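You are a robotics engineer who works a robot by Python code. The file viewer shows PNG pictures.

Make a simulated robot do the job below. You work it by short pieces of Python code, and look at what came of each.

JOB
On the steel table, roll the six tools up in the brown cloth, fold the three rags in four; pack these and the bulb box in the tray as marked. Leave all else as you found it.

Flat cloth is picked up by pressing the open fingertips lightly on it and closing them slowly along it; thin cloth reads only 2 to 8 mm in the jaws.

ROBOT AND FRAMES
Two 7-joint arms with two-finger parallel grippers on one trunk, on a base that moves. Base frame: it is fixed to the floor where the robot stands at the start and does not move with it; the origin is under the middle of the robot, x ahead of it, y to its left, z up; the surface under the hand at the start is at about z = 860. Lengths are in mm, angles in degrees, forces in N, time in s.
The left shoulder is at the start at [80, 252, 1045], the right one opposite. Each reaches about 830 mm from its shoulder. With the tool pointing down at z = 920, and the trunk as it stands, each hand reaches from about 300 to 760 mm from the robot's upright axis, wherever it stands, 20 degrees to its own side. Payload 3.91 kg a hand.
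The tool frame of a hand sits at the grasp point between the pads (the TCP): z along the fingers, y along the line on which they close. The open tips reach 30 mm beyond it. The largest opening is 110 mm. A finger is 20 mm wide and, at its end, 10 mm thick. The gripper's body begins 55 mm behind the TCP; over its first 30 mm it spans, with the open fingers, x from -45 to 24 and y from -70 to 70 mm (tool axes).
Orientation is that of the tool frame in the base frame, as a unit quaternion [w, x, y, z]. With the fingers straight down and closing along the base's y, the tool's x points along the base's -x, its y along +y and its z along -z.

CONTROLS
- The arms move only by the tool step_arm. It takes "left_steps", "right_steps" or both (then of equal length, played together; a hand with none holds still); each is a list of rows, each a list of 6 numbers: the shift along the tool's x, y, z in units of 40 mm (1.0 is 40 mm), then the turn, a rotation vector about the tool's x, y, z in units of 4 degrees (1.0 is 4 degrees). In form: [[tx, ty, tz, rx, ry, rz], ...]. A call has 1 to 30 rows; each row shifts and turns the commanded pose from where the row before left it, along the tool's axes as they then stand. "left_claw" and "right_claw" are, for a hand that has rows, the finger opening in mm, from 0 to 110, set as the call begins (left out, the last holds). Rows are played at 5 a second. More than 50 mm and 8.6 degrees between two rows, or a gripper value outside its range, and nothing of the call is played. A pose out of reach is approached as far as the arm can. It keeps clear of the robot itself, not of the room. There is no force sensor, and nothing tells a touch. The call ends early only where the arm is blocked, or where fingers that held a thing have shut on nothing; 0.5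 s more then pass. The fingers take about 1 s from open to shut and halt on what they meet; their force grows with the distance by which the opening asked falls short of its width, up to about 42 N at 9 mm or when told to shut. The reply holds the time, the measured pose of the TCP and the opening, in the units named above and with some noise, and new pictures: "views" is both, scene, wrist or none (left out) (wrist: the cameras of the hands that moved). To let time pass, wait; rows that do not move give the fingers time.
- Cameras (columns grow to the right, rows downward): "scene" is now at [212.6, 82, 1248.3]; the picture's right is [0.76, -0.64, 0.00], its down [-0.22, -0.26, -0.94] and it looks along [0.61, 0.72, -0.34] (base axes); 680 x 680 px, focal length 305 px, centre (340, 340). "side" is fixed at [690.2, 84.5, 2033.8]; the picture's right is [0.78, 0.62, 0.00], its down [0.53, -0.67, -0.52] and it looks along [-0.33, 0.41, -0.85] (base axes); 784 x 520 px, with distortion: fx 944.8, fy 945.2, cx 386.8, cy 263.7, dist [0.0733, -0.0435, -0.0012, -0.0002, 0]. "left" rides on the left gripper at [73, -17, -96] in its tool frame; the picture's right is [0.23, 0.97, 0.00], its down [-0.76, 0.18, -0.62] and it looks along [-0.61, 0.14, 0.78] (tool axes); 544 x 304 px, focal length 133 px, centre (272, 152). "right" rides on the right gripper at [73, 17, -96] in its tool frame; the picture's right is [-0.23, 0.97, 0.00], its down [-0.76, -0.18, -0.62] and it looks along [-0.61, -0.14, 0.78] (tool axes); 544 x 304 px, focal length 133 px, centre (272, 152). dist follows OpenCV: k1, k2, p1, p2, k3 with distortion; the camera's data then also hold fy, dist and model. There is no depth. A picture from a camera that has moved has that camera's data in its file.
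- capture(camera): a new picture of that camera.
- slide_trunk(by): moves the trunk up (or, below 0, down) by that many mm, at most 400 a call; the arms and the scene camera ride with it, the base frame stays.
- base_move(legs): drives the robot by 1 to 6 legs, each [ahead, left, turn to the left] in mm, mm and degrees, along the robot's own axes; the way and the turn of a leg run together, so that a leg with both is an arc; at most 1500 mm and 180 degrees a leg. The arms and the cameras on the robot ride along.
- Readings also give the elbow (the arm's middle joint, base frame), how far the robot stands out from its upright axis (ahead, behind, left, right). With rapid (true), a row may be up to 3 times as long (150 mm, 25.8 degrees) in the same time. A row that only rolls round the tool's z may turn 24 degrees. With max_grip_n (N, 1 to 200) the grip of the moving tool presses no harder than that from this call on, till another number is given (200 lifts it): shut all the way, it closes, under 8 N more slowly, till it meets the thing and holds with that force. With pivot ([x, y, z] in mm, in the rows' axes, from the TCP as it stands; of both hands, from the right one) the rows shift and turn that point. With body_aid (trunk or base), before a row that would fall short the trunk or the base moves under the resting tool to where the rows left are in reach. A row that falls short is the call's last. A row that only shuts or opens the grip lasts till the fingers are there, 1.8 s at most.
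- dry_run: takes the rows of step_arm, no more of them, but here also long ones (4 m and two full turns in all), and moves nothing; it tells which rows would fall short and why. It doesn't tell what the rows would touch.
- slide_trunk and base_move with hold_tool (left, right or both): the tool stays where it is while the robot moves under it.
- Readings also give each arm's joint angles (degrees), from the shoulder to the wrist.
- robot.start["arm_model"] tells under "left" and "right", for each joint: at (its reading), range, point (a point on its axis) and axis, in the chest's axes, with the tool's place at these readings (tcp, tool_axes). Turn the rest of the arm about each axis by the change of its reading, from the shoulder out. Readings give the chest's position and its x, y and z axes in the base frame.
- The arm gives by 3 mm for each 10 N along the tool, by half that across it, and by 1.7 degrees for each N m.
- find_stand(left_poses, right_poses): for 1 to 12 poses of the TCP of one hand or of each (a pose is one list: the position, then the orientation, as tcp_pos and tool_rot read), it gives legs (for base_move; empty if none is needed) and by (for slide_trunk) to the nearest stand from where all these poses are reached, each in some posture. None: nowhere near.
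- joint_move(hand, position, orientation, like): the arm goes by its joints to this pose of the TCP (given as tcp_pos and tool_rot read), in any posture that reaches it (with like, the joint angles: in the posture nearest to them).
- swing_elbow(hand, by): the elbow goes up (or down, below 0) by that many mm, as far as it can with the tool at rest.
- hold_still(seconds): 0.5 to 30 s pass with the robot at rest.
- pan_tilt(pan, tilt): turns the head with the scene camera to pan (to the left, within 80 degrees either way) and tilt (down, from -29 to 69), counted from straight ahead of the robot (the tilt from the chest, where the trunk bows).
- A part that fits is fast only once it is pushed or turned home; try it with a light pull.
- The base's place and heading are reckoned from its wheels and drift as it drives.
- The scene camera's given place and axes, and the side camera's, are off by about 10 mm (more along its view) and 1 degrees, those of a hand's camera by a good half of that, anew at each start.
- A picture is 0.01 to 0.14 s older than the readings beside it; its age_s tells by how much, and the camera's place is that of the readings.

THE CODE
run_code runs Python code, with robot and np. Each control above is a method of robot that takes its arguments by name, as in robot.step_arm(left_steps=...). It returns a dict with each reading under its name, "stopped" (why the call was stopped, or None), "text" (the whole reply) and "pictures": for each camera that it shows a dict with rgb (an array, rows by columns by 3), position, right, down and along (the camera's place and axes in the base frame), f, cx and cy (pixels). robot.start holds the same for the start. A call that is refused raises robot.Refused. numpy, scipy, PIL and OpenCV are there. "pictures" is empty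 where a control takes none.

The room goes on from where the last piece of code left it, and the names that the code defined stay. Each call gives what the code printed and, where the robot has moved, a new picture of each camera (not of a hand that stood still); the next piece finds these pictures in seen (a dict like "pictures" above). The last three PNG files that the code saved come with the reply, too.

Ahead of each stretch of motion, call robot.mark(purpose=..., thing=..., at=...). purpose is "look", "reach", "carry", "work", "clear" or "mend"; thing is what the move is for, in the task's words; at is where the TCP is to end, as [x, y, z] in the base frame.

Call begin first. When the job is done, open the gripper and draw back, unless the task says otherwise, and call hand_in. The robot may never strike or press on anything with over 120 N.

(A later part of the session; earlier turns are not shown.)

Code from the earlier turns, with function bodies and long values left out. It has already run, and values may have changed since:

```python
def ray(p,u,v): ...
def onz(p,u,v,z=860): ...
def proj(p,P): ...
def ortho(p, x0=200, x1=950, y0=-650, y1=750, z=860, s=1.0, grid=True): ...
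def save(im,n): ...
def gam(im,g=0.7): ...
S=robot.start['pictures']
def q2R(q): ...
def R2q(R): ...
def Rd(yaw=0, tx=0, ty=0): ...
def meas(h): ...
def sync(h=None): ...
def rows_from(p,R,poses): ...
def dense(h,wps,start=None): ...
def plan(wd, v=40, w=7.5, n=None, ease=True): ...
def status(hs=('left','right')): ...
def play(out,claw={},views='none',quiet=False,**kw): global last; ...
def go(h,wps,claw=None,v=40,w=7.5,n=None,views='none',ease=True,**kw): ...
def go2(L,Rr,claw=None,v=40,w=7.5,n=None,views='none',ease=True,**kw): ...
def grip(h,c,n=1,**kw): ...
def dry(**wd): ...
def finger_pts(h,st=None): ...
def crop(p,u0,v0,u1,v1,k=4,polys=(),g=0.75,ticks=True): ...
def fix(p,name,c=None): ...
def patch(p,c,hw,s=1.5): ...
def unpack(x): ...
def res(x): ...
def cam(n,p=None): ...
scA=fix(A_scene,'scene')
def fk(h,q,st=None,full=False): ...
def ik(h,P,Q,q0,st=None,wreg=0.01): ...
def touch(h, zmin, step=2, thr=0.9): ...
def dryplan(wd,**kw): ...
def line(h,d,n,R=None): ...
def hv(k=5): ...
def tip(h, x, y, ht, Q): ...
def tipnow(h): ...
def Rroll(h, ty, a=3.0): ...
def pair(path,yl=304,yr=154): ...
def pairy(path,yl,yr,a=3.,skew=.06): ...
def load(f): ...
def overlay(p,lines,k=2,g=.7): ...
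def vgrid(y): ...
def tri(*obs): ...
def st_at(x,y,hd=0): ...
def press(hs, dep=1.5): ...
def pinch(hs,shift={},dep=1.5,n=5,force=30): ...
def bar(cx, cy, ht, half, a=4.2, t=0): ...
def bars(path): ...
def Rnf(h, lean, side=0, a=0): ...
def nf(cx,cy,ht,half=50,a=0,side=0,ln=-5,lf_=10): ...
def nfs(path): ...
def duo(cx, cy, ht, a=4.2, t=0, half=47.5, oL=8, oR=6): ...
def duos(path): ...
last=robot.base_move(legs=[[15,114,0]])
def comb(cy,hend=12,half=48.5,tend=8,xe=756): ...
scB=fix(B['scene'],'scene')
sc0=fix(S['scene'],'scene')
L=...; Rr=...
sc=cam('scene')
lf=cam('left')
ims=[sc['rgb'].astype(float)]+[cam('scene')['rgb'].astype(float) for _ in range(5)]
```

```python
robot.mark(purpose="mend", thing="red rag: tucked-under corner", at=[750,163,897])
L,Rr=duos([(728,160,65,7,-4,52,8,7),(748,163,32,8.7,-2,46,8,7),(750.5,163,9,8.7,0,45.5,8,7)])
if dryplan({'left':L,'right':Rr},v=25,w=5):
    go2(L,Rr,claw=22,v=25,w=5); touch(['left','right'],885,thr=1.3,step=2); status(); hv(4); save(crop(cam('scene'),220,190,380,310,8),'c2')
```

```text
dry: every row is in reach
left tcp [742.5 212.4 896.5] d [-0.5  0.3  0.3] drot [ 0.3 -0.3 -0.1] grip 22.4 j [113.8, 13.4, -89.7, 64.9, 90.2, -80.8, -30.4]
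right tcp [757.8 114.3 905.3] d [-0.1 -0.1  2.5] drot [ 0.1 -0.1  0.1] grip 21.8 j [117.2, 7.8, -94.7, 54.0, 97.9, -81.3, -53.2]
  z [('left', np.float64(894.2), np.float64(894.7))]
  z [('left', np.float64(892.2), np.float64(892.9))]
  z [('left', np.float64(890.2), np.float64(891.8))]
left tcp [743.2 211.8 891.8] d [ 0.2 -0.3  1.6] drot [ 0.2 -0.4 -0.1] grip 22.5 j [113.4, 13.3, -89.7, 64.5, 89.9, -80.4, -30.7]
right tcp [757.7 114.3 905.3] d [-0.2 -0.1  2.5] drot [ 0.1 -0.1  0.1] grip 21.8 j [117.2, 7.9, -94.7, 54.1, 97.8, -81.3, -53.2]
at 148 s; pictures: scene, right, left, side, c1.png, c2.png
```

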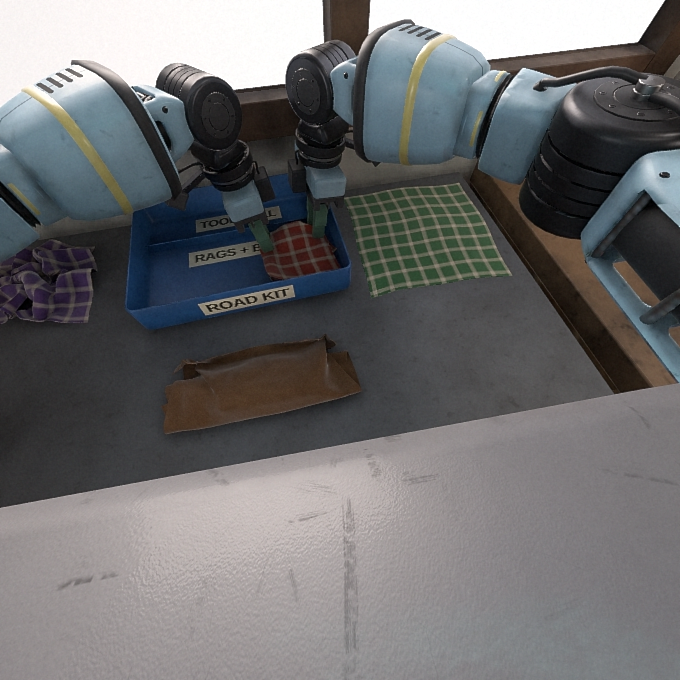

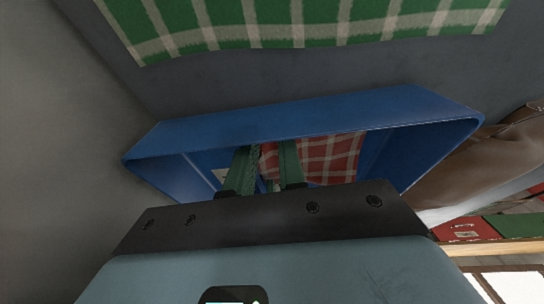

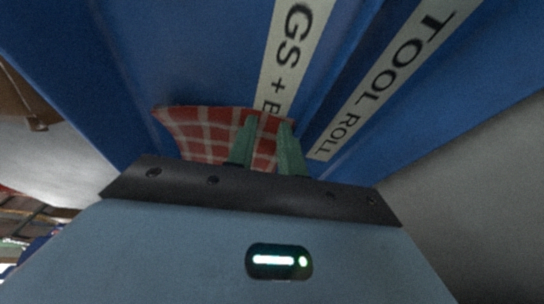

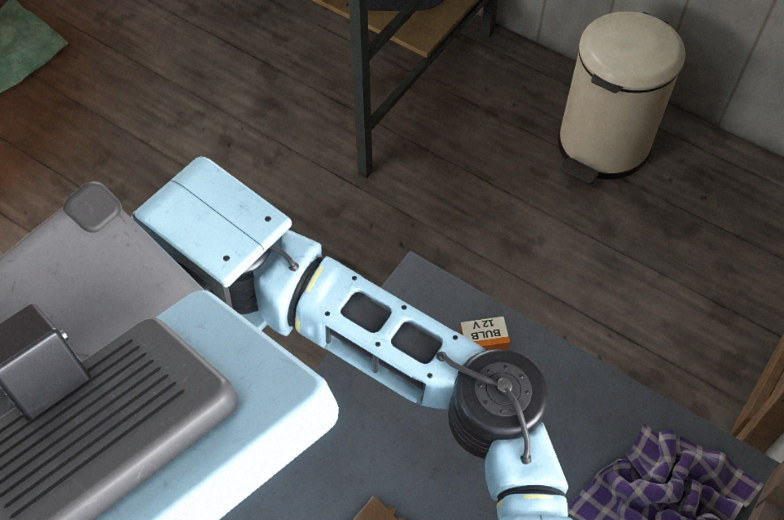

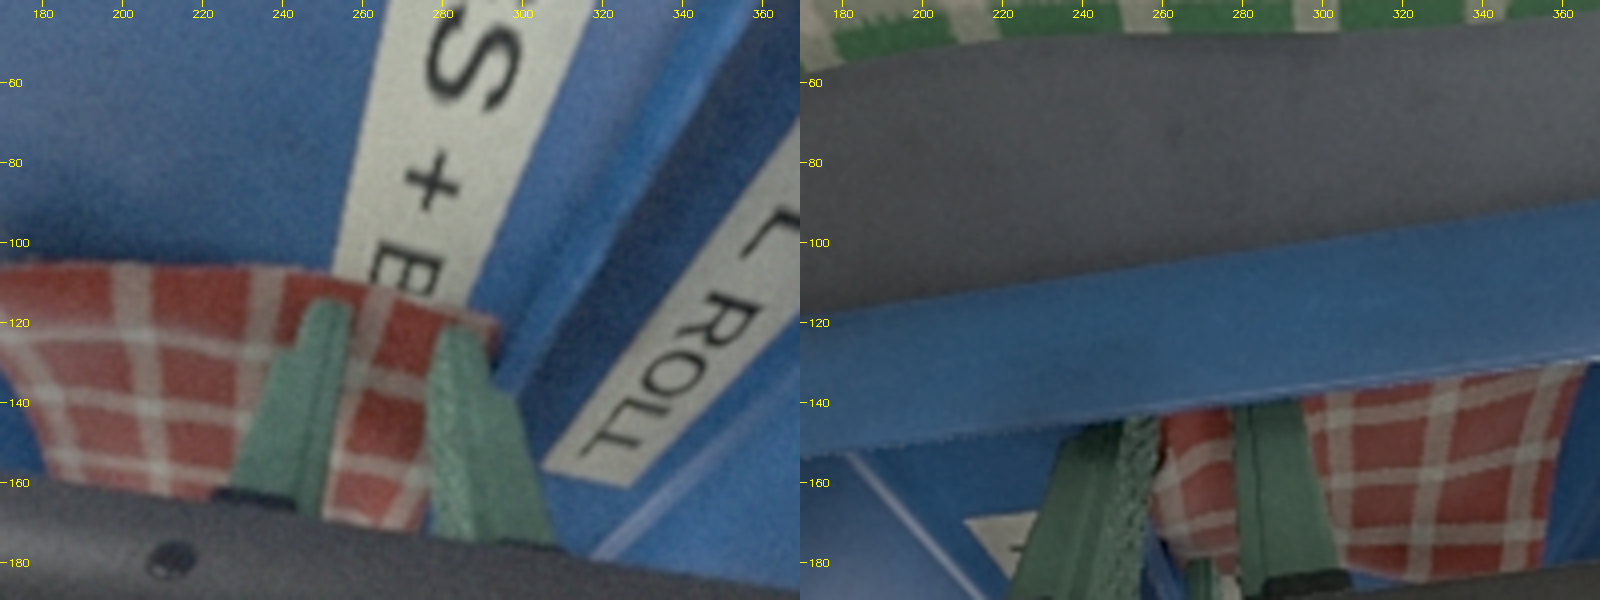

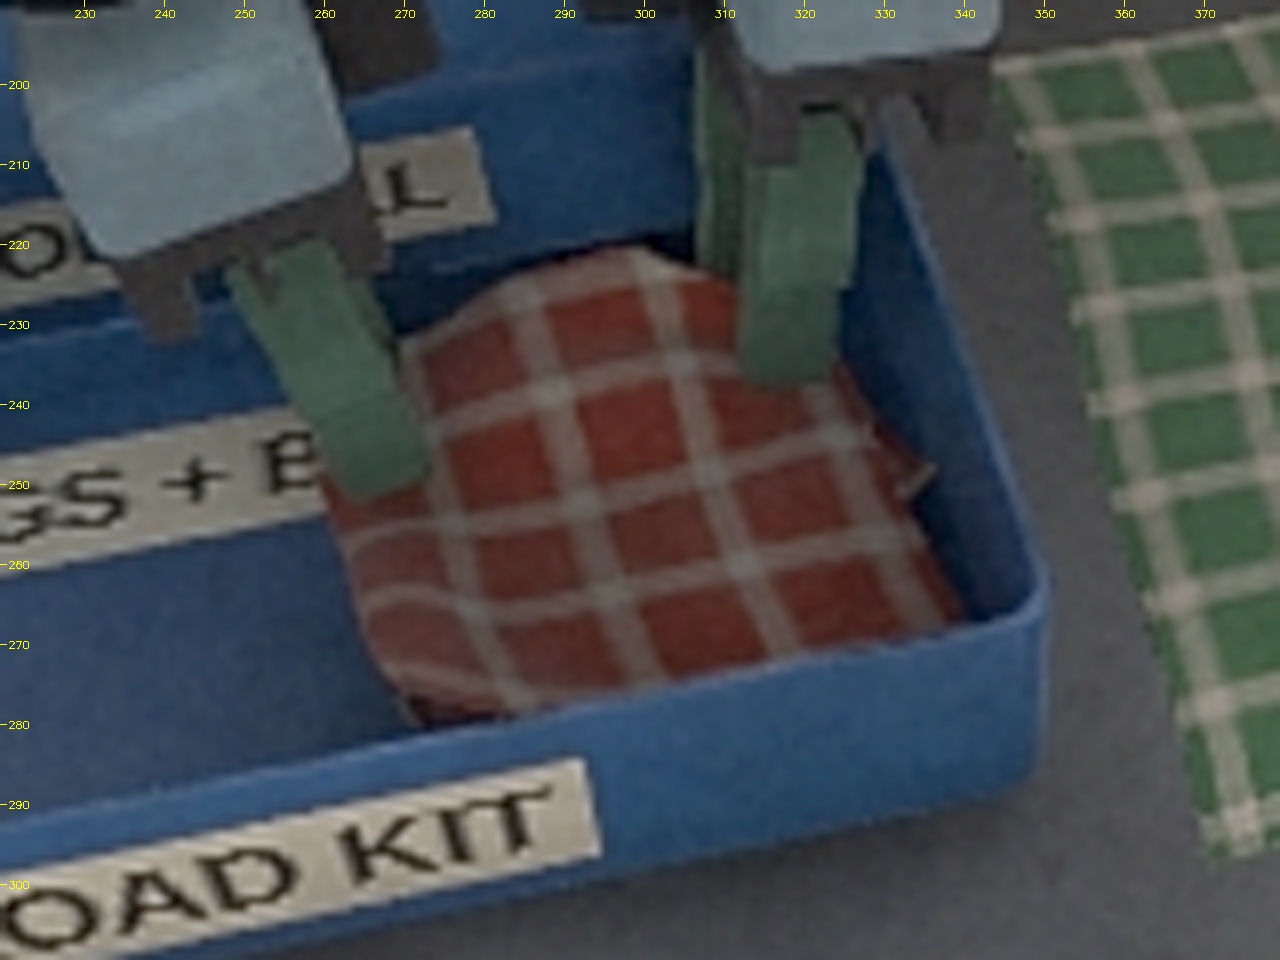

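```python
pinch(['left','right'],dep=2.0)
L,Rr=duos([(744,163,30,8,-4,45.5,8,7),(715,164,75,7,-3,46,8,7),(680,165,130,5,0,46,8,8),(640,165,168,4.2,0,46,8,8)])
if min(last['left_grip_width'],last['right_grip_width'])>1 and dryplan({'left':L,'right':Rr},v=22,w=5):
    go2(L,Rr,v=22,w=5); hv(4); save(crop(cam('scene'),200,150,400,330,6),'c2')
```

```text
left tcp [743.  211.9 891.6] d [ 0.  -0.2  1.8] drot [ 0.3 -0.4 -0.3] grip 0.0 j [113.3, 13.3, -89.6, 64.6, 89.7, -80.4, -30.6]
right tcp [758.3 114.2 907.2] d [ 0.4 -0.2  3.9] drot [0.2 0.  0.3] grip 2.0 j [117.3, 7.8, -94.4, 53.7, 98.0, -81.6, -53.6]
at 152 s; pictures: scene, right, left, side
```

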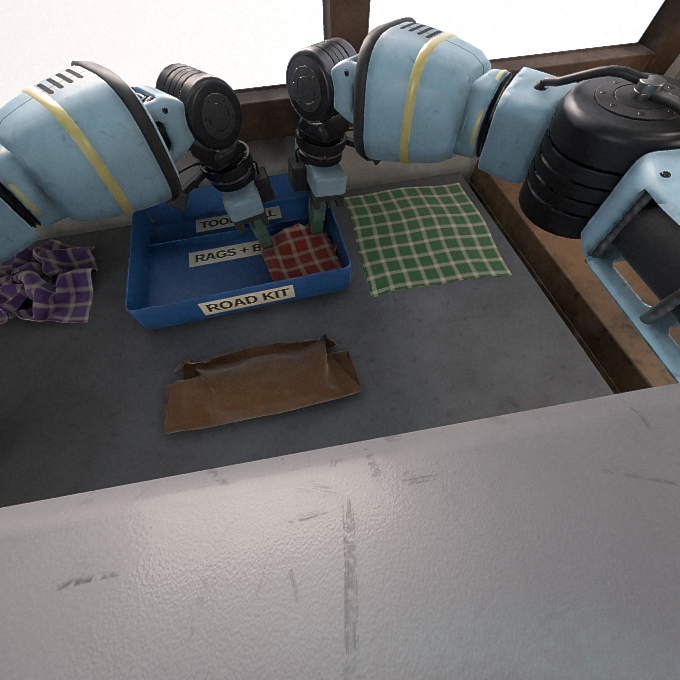

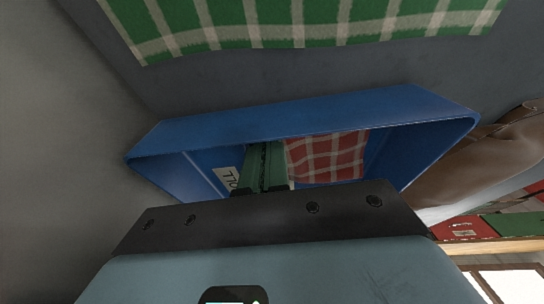

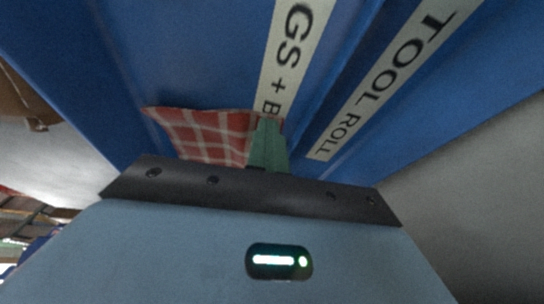

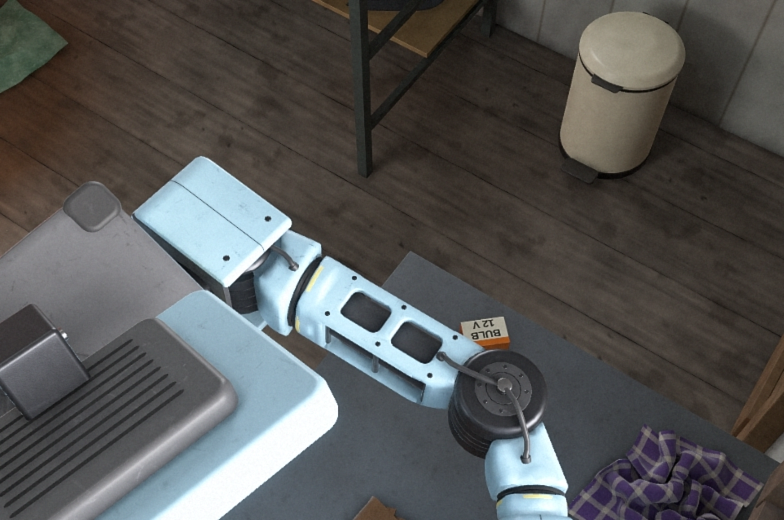

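```python
hv(4); save(crop(cam('scene'),220,190,380,310,8),'c2')
```

```text
at 152 s; pictures: c1.png, c2.png
```

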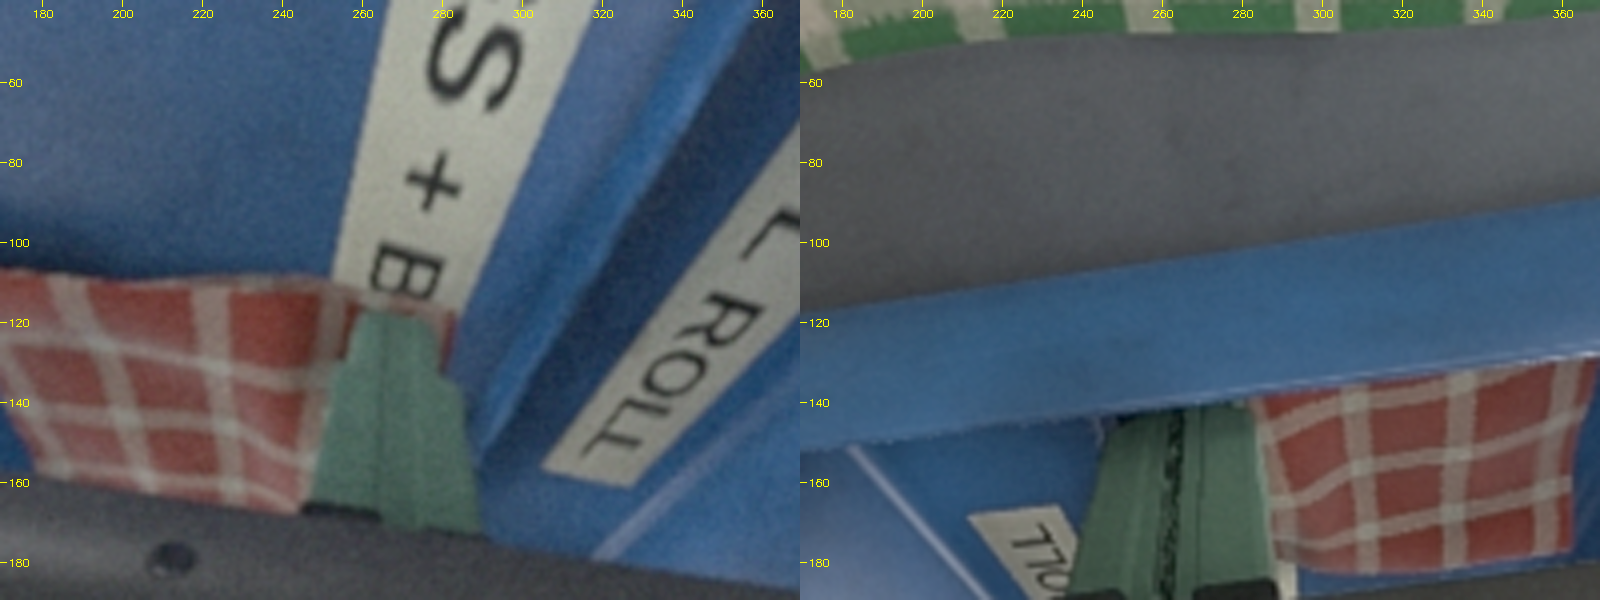

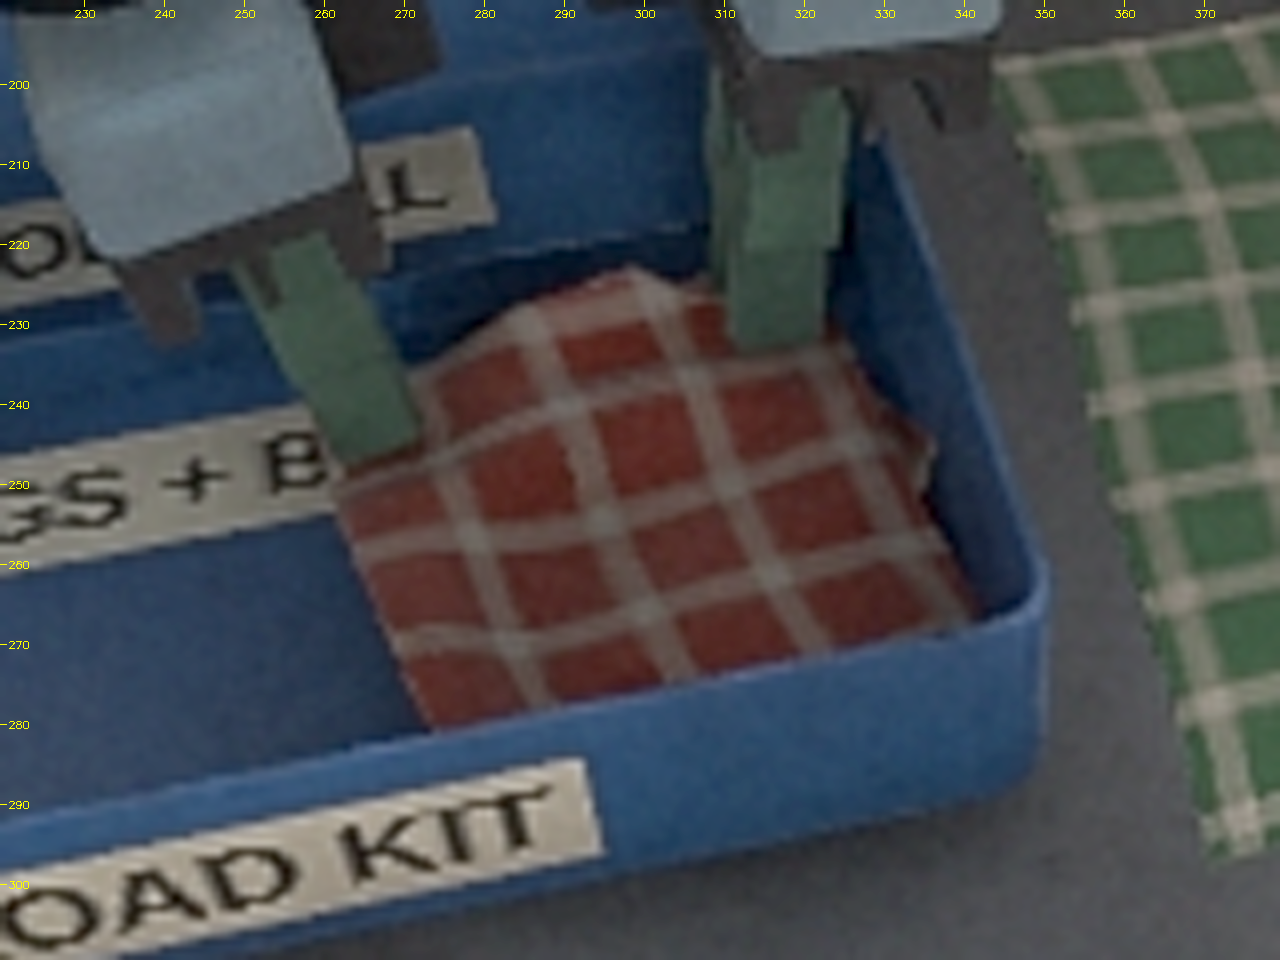

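```python
play({'left':line('left',[0,0,5],1),'right':line('right',[0,0,5],1)},{'left':14,'right':14},quiet=True)
L,Rr=duos([(745,163,30,8.7,-2,45.5,8,7),(734,162,28,8.7,0,45.5,7,6),(733,162,7,8.7,0,45.5,7,6)])
go2(L[:1],Rr[:1],n=2,quiet=True); go2(L[1:],Rr[1:],claw=40,n=5)
touch(['left','right'],883,thr=2.6,step=2); status(); hv(4); save(crop(cam('scene'),220,190,380,310,8),'c2')
```

```text
left tcp [725.4 210.4 895.2] d [-0.2 -0.2  0.9] drot [-0.2 -0.2 -0.2] grip 40.0 j [113.1, 15.1, -89.1, 70.2, 88.8, -81.6, -26.7]
right tcp [740.8 113.1 903.9] d [ 0.4 -0.8  3.1] drot [ 0.1 -0.4 -0.1] grip 39.8 j [118.0, 10.6, -96.1, 61.6, 97.0, -80.3, -48.2]
  z [('left', np.float64(892.3), np.float64(892.7))]
  z [('left', np.float64(890.3), np.float64(892.3))]
  z [('left', np.float64(888.3), np.float64(891.8))]
left tcp [725.2 210.  891.8] d [-0.4 -0.6  3.5] drot [-0.2 -0.5 -0.1] grip 40.0 j [114.0, 15.3, -90.9, 70.5, 89.8, -80.1, -26.5]
right tcp [740.7 113.2 903.9] d [ 0.3 -0.7  3.1] drot [ 0.1 -0.4 -0.1] grip 39.8 j [118.1, 10.6, -96.0, 61.7, 97.0, -80.4, -48.1]
at 156 s; pictures: scene, right, left, side, c1.png, c2.png
```

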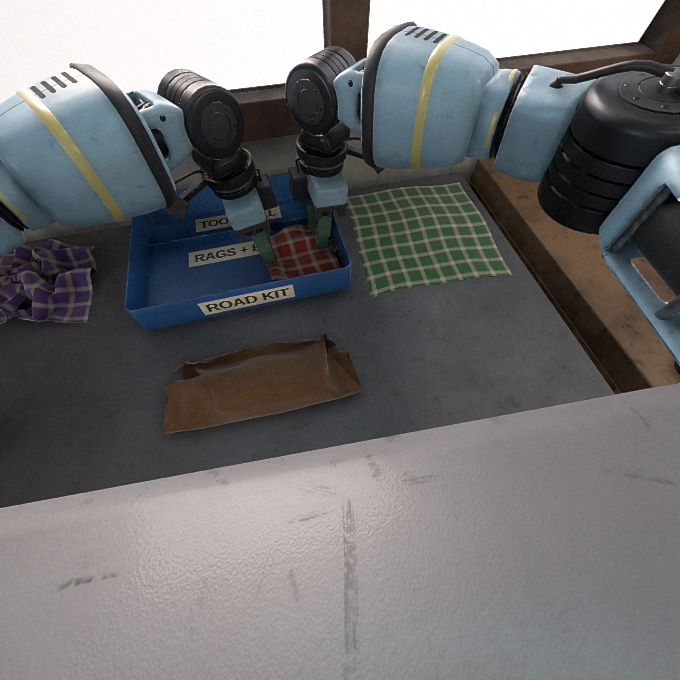

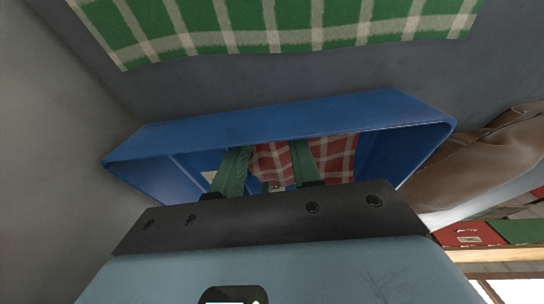

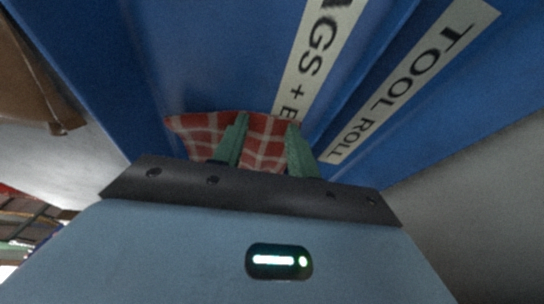

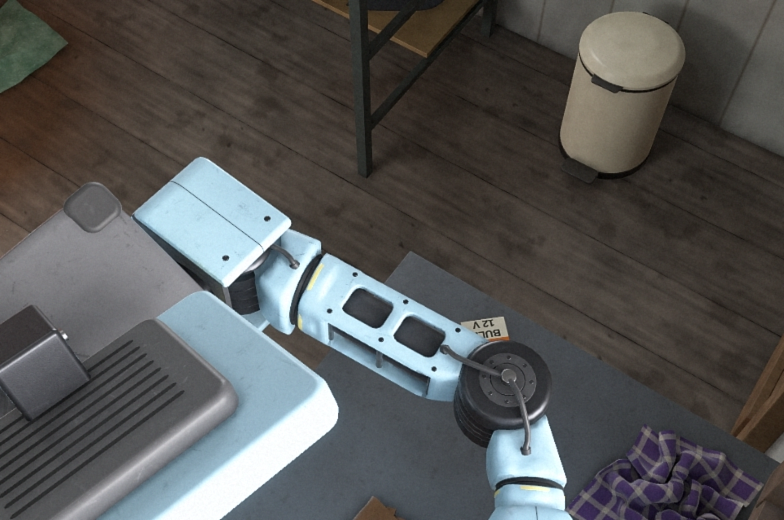

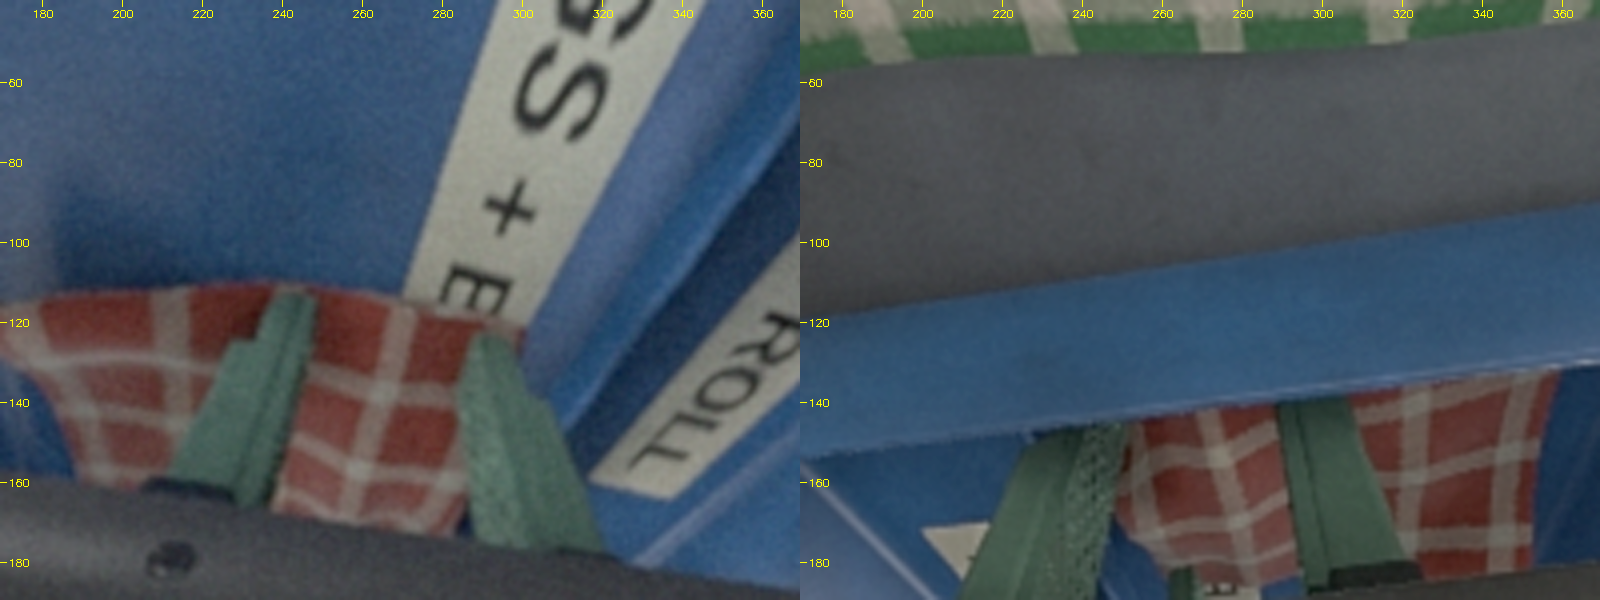

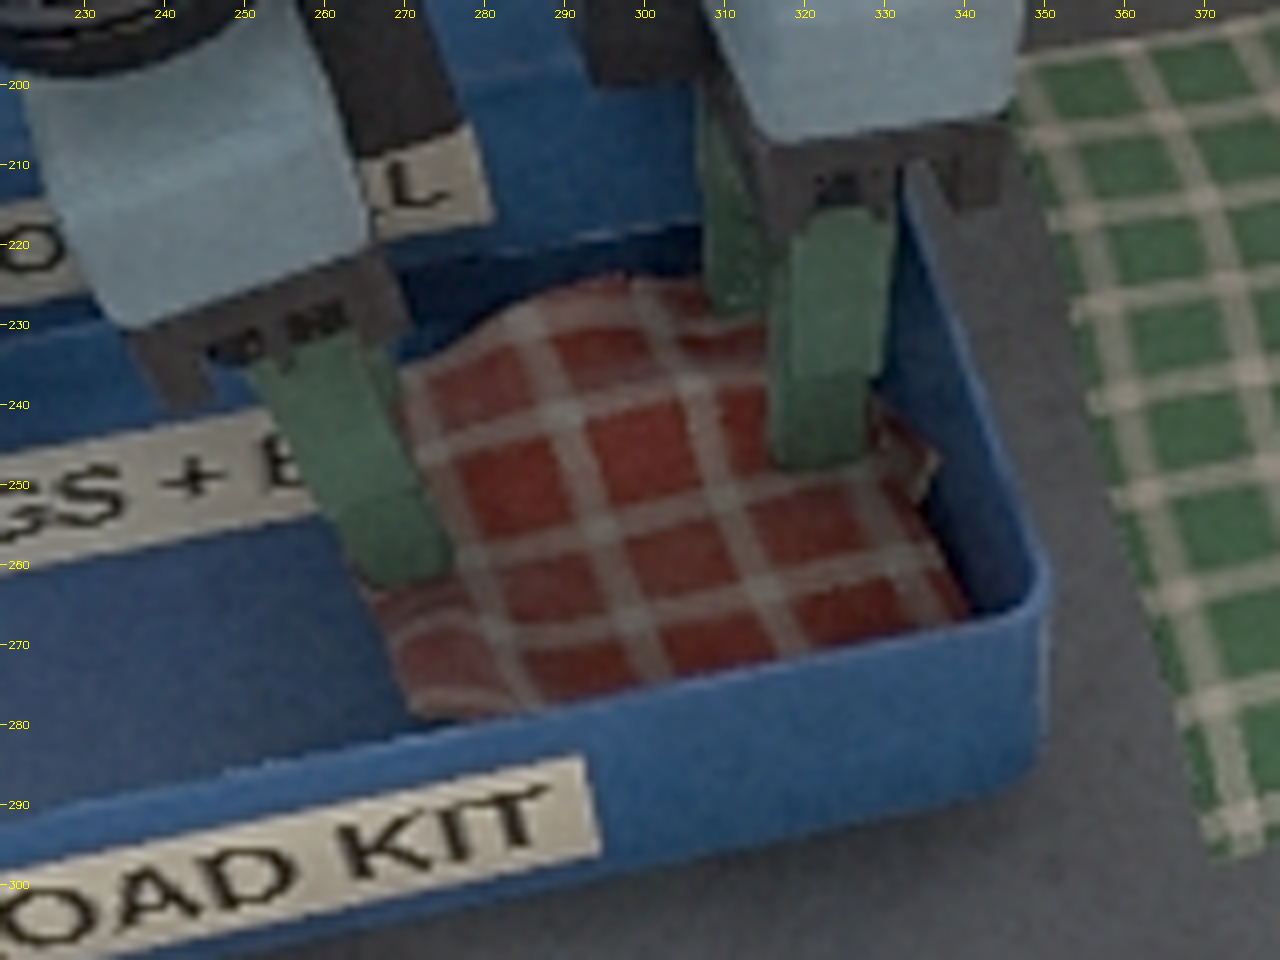

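```python
P=press(['left','right'],3.0)
play({h:[P[h]]*7 for h in P},{'left':0,'right':0},max_grip_n=7.9)
grip(['left','right'],0,n=1,max_grip_n=30)
hv(4); save(crop(cam('scene'),220,190,380,310,8),'c2')
```

```text
left tcp [725.6 210.2 892. ] d [ 0.  -0.4  3.2] drot [-0.1 -0.1  0. ] grip 4.9 j [114.0, 15.0, -90.7, 69.9, 90.0, -80.5, -26.7]
right tcp [740.4 113.8 903.8] d [ 0.  -0.1  2.9] drot [-0.  -0.4 -0.3] grip 5.9 j [118.0, 10.5, -95.8, 61.7, 96.9, -80.6, -47.9]
left tcp [725.8 210.2 892. ] d [ 0.2 -0.4  3.2] drot [-0.2 -0.2  0.2] grip 3.4 j [114.0, 15.0, -90.7, 70.0, 89.9, -80.4, -26.6]
right tcp [740.6 113.7 903.8] d [ 0.2 -0.2  2.9] drot [ 0.  -0.1 -0.3] grip 4.8 j [117.9, 10.4, -95.7, 61.3, 97.1, -80.9, -48.2]
at 161 s; pictures: scene, right, left, side, c1.png, c2.png
```

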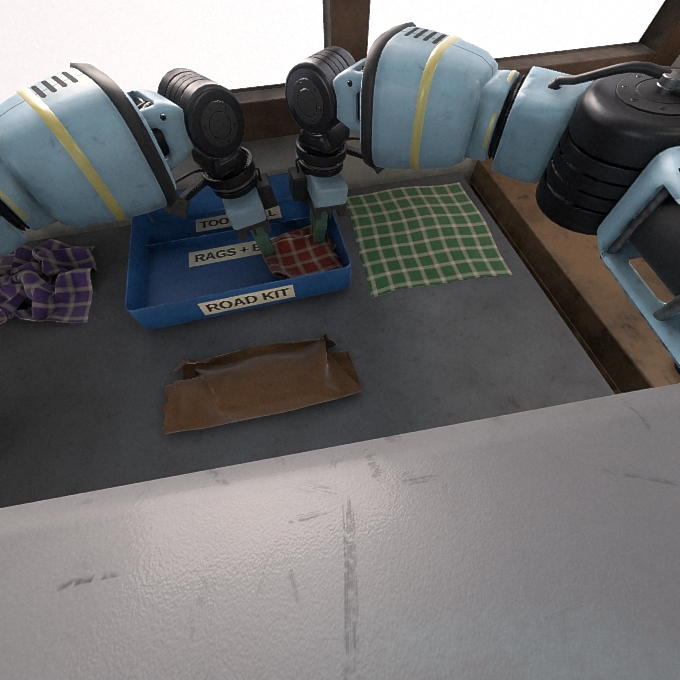

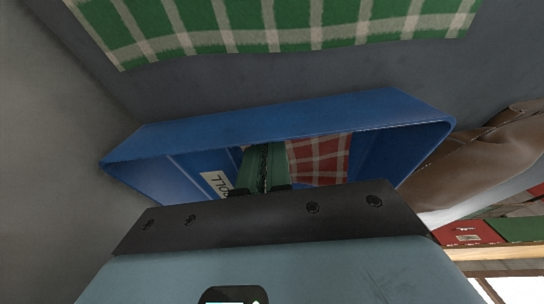

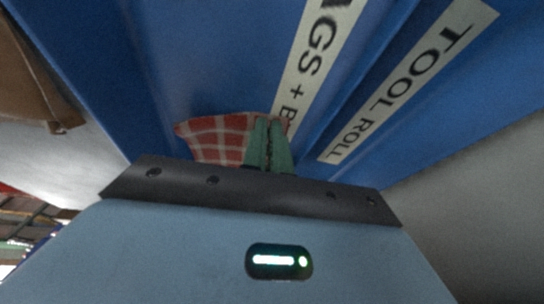

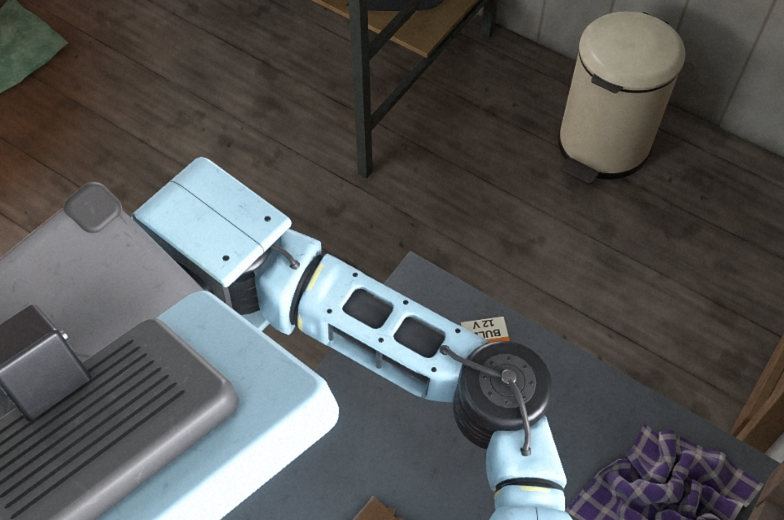

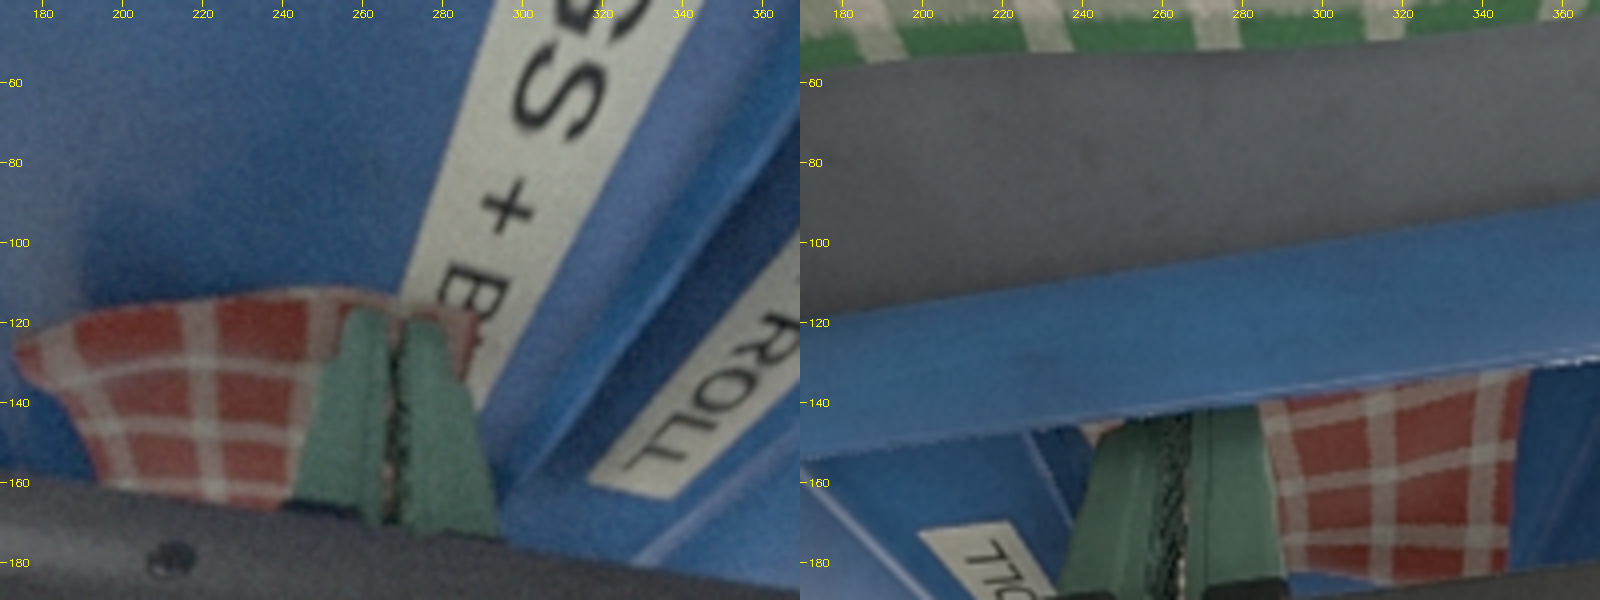

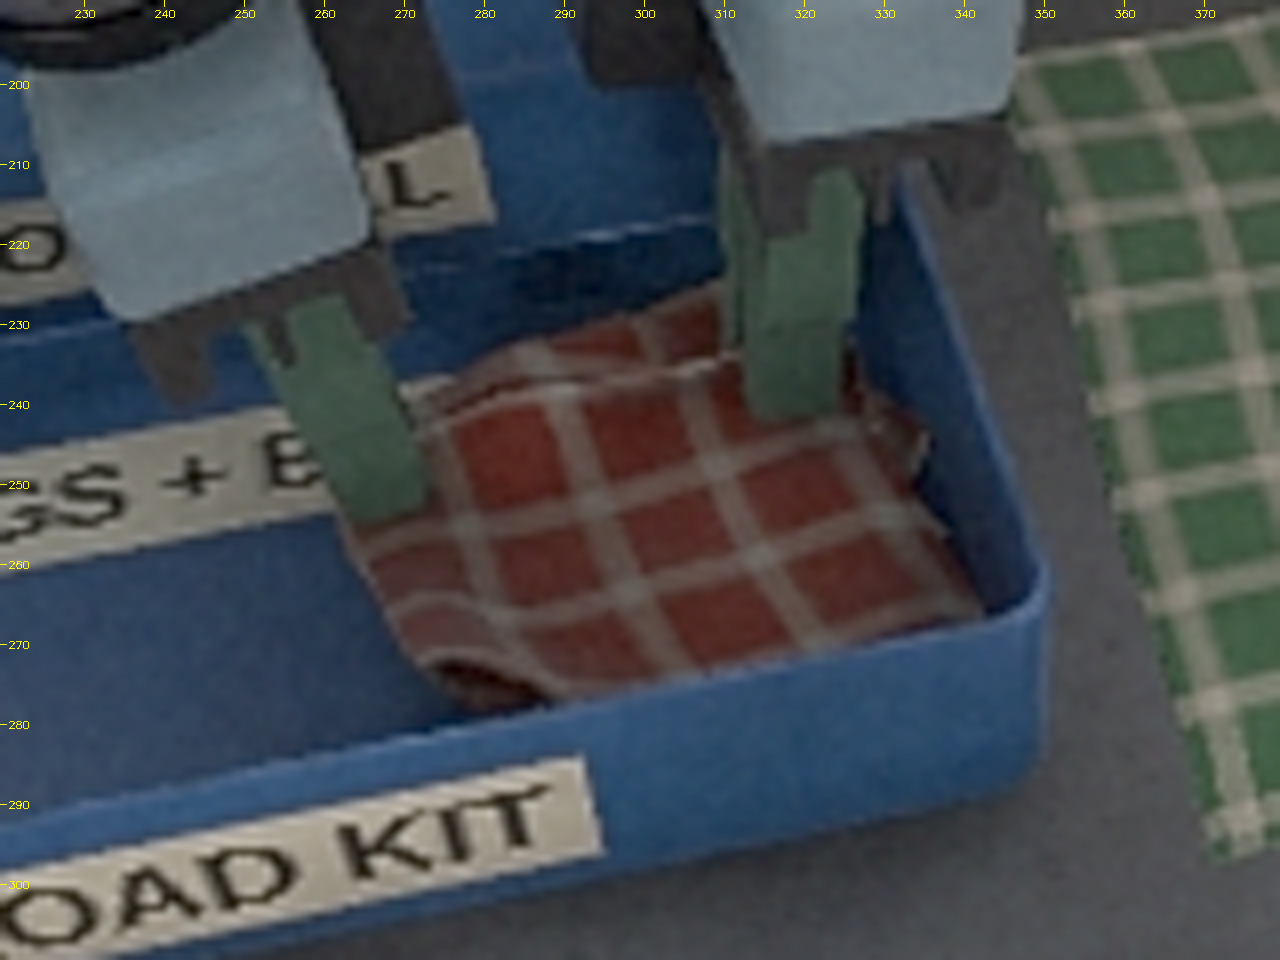

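```python
L,Rr=duos([(728,162,30,8.5,-2,45.5,7,6),(705,163,75,7,-2,46,8,7),(672,165,120,5,0,46,8,8),(635,166,152,4.2,0,46,8,8)])
if dryplan({'left':L,'right':Rr},v=20,w=5):
    go2(L,Rr,v=20,w=5); hv(4); save(crop(cam('scene'),200,150,400,330,6),'c2')
```

```text
dry: every row is in reach
left tcp [ 630.8  215.8 1038.9] d [-0.5 -0.2 -0.3] drot [ 0.1 -0.2  0.2] grip 3.4 j [125.4, 24.1, -82.2, 94.9, 99.5, -92.4, -13.6]
right tcp [ 638.9  116.1 1045.8] d [0.2 0.1 0.1] drot [ 0.  -0.2 -0.2] grip 4.5 j [132.0, 21.3, -90.2, 90.1, 106.3, -87.5, -24.6]
at 165 s; pictures: scene, right, left, side, c1.png, c2.png
```

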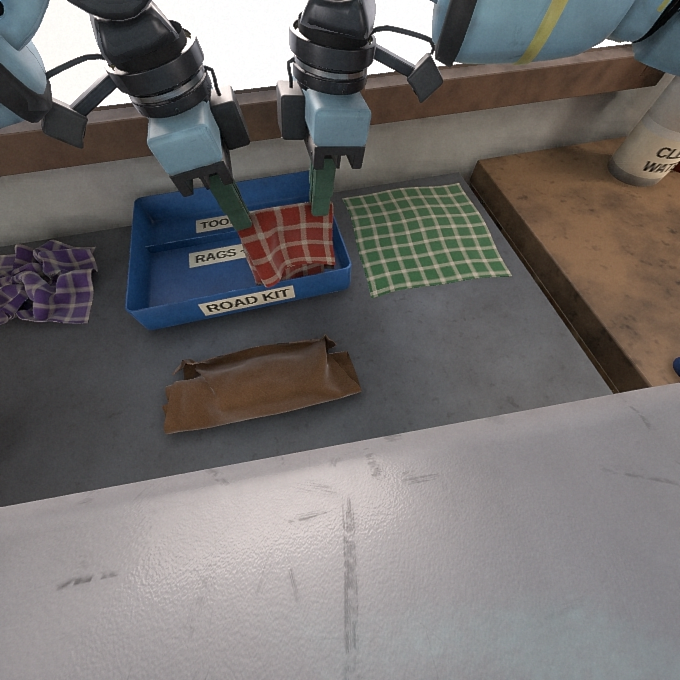

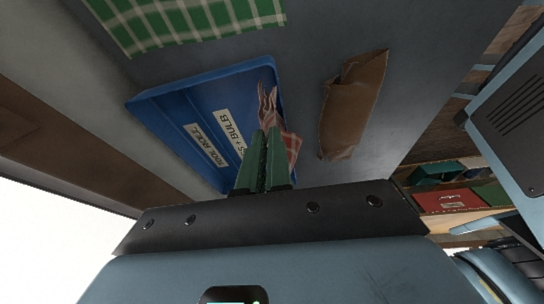

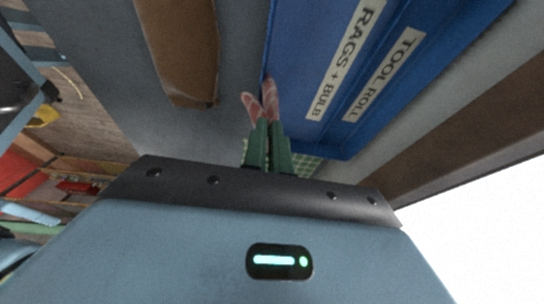

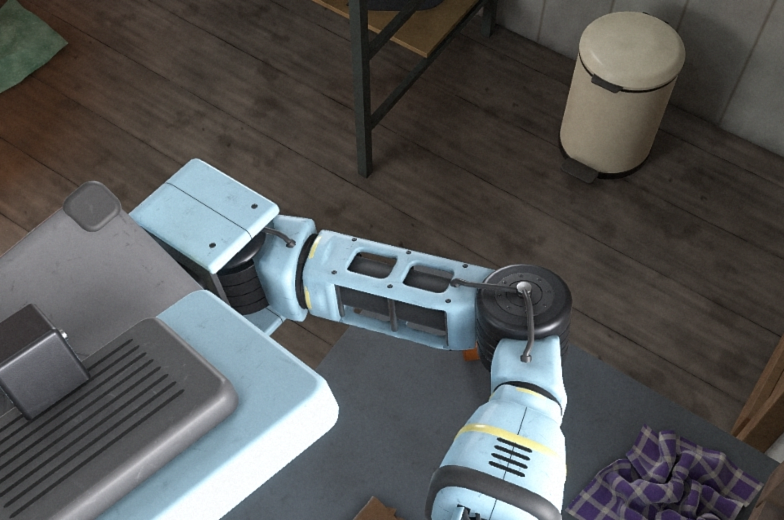

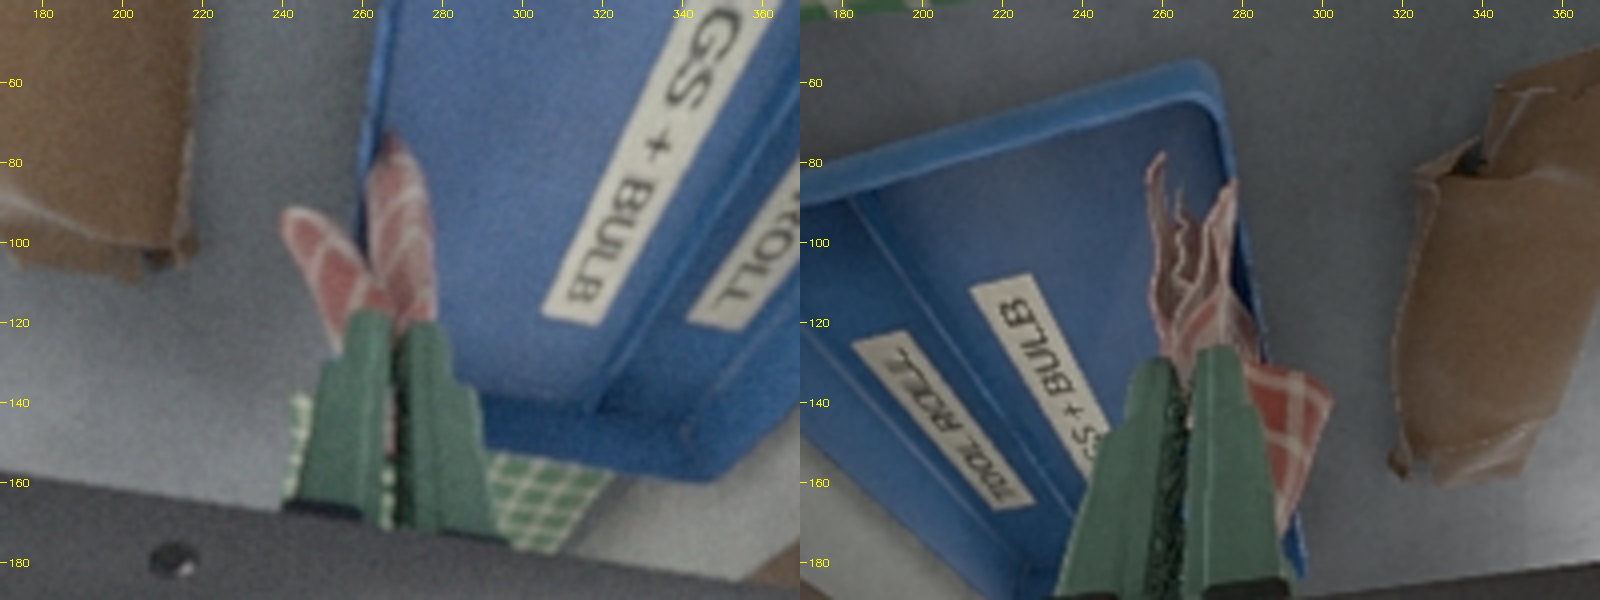

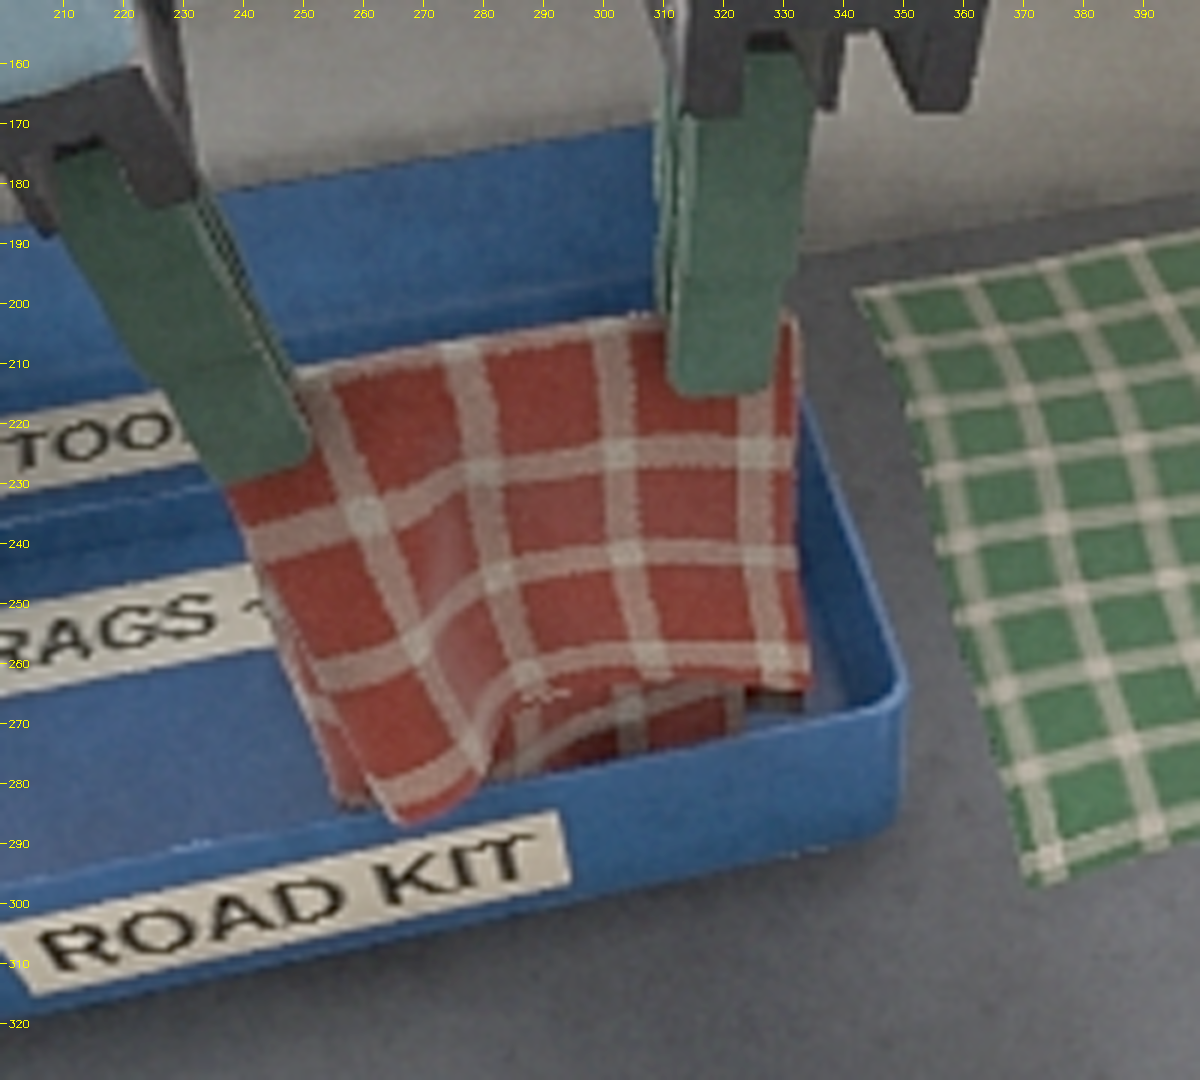

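```python
path=[(622,167,178),(592,167,172),(596,167,138),(640,168,110),(668,169,74),(692,170,42),(716,171,24),(744,172,12)]
L,Rr=duos([(x,y,h,4.2,0,46,8,8) for x,y,h in path])
if dryplan({'left':L,'right':Rr},v=22,w=5):
    go2(L,Rr,v=19,w=5); hv(4); save(crop(cam('scene'),220,190,380,310,8),'c2')
```

```text
dry: every row is in reach
left tcp [739.9 221.3 899.7] d [-0.4 -0.7  0.5] drot [ 0.3 -0.1 -0.1] grip 3.4 j [113.6, 14.9, -88.6, 66.1, 90.4, -82.2, -35.1]
right tcp [747.5 121.9 906.6] d [-0.2 -0.1  0.9] drot [ 0.1  0.  -0.1] grip 4.7 j [117.8, 9.2, -95.4, 58.6, 98.5, -79.7, -45.5]
at 169 s; pictures: scene, right, left, side, c1.png, c2.png
```

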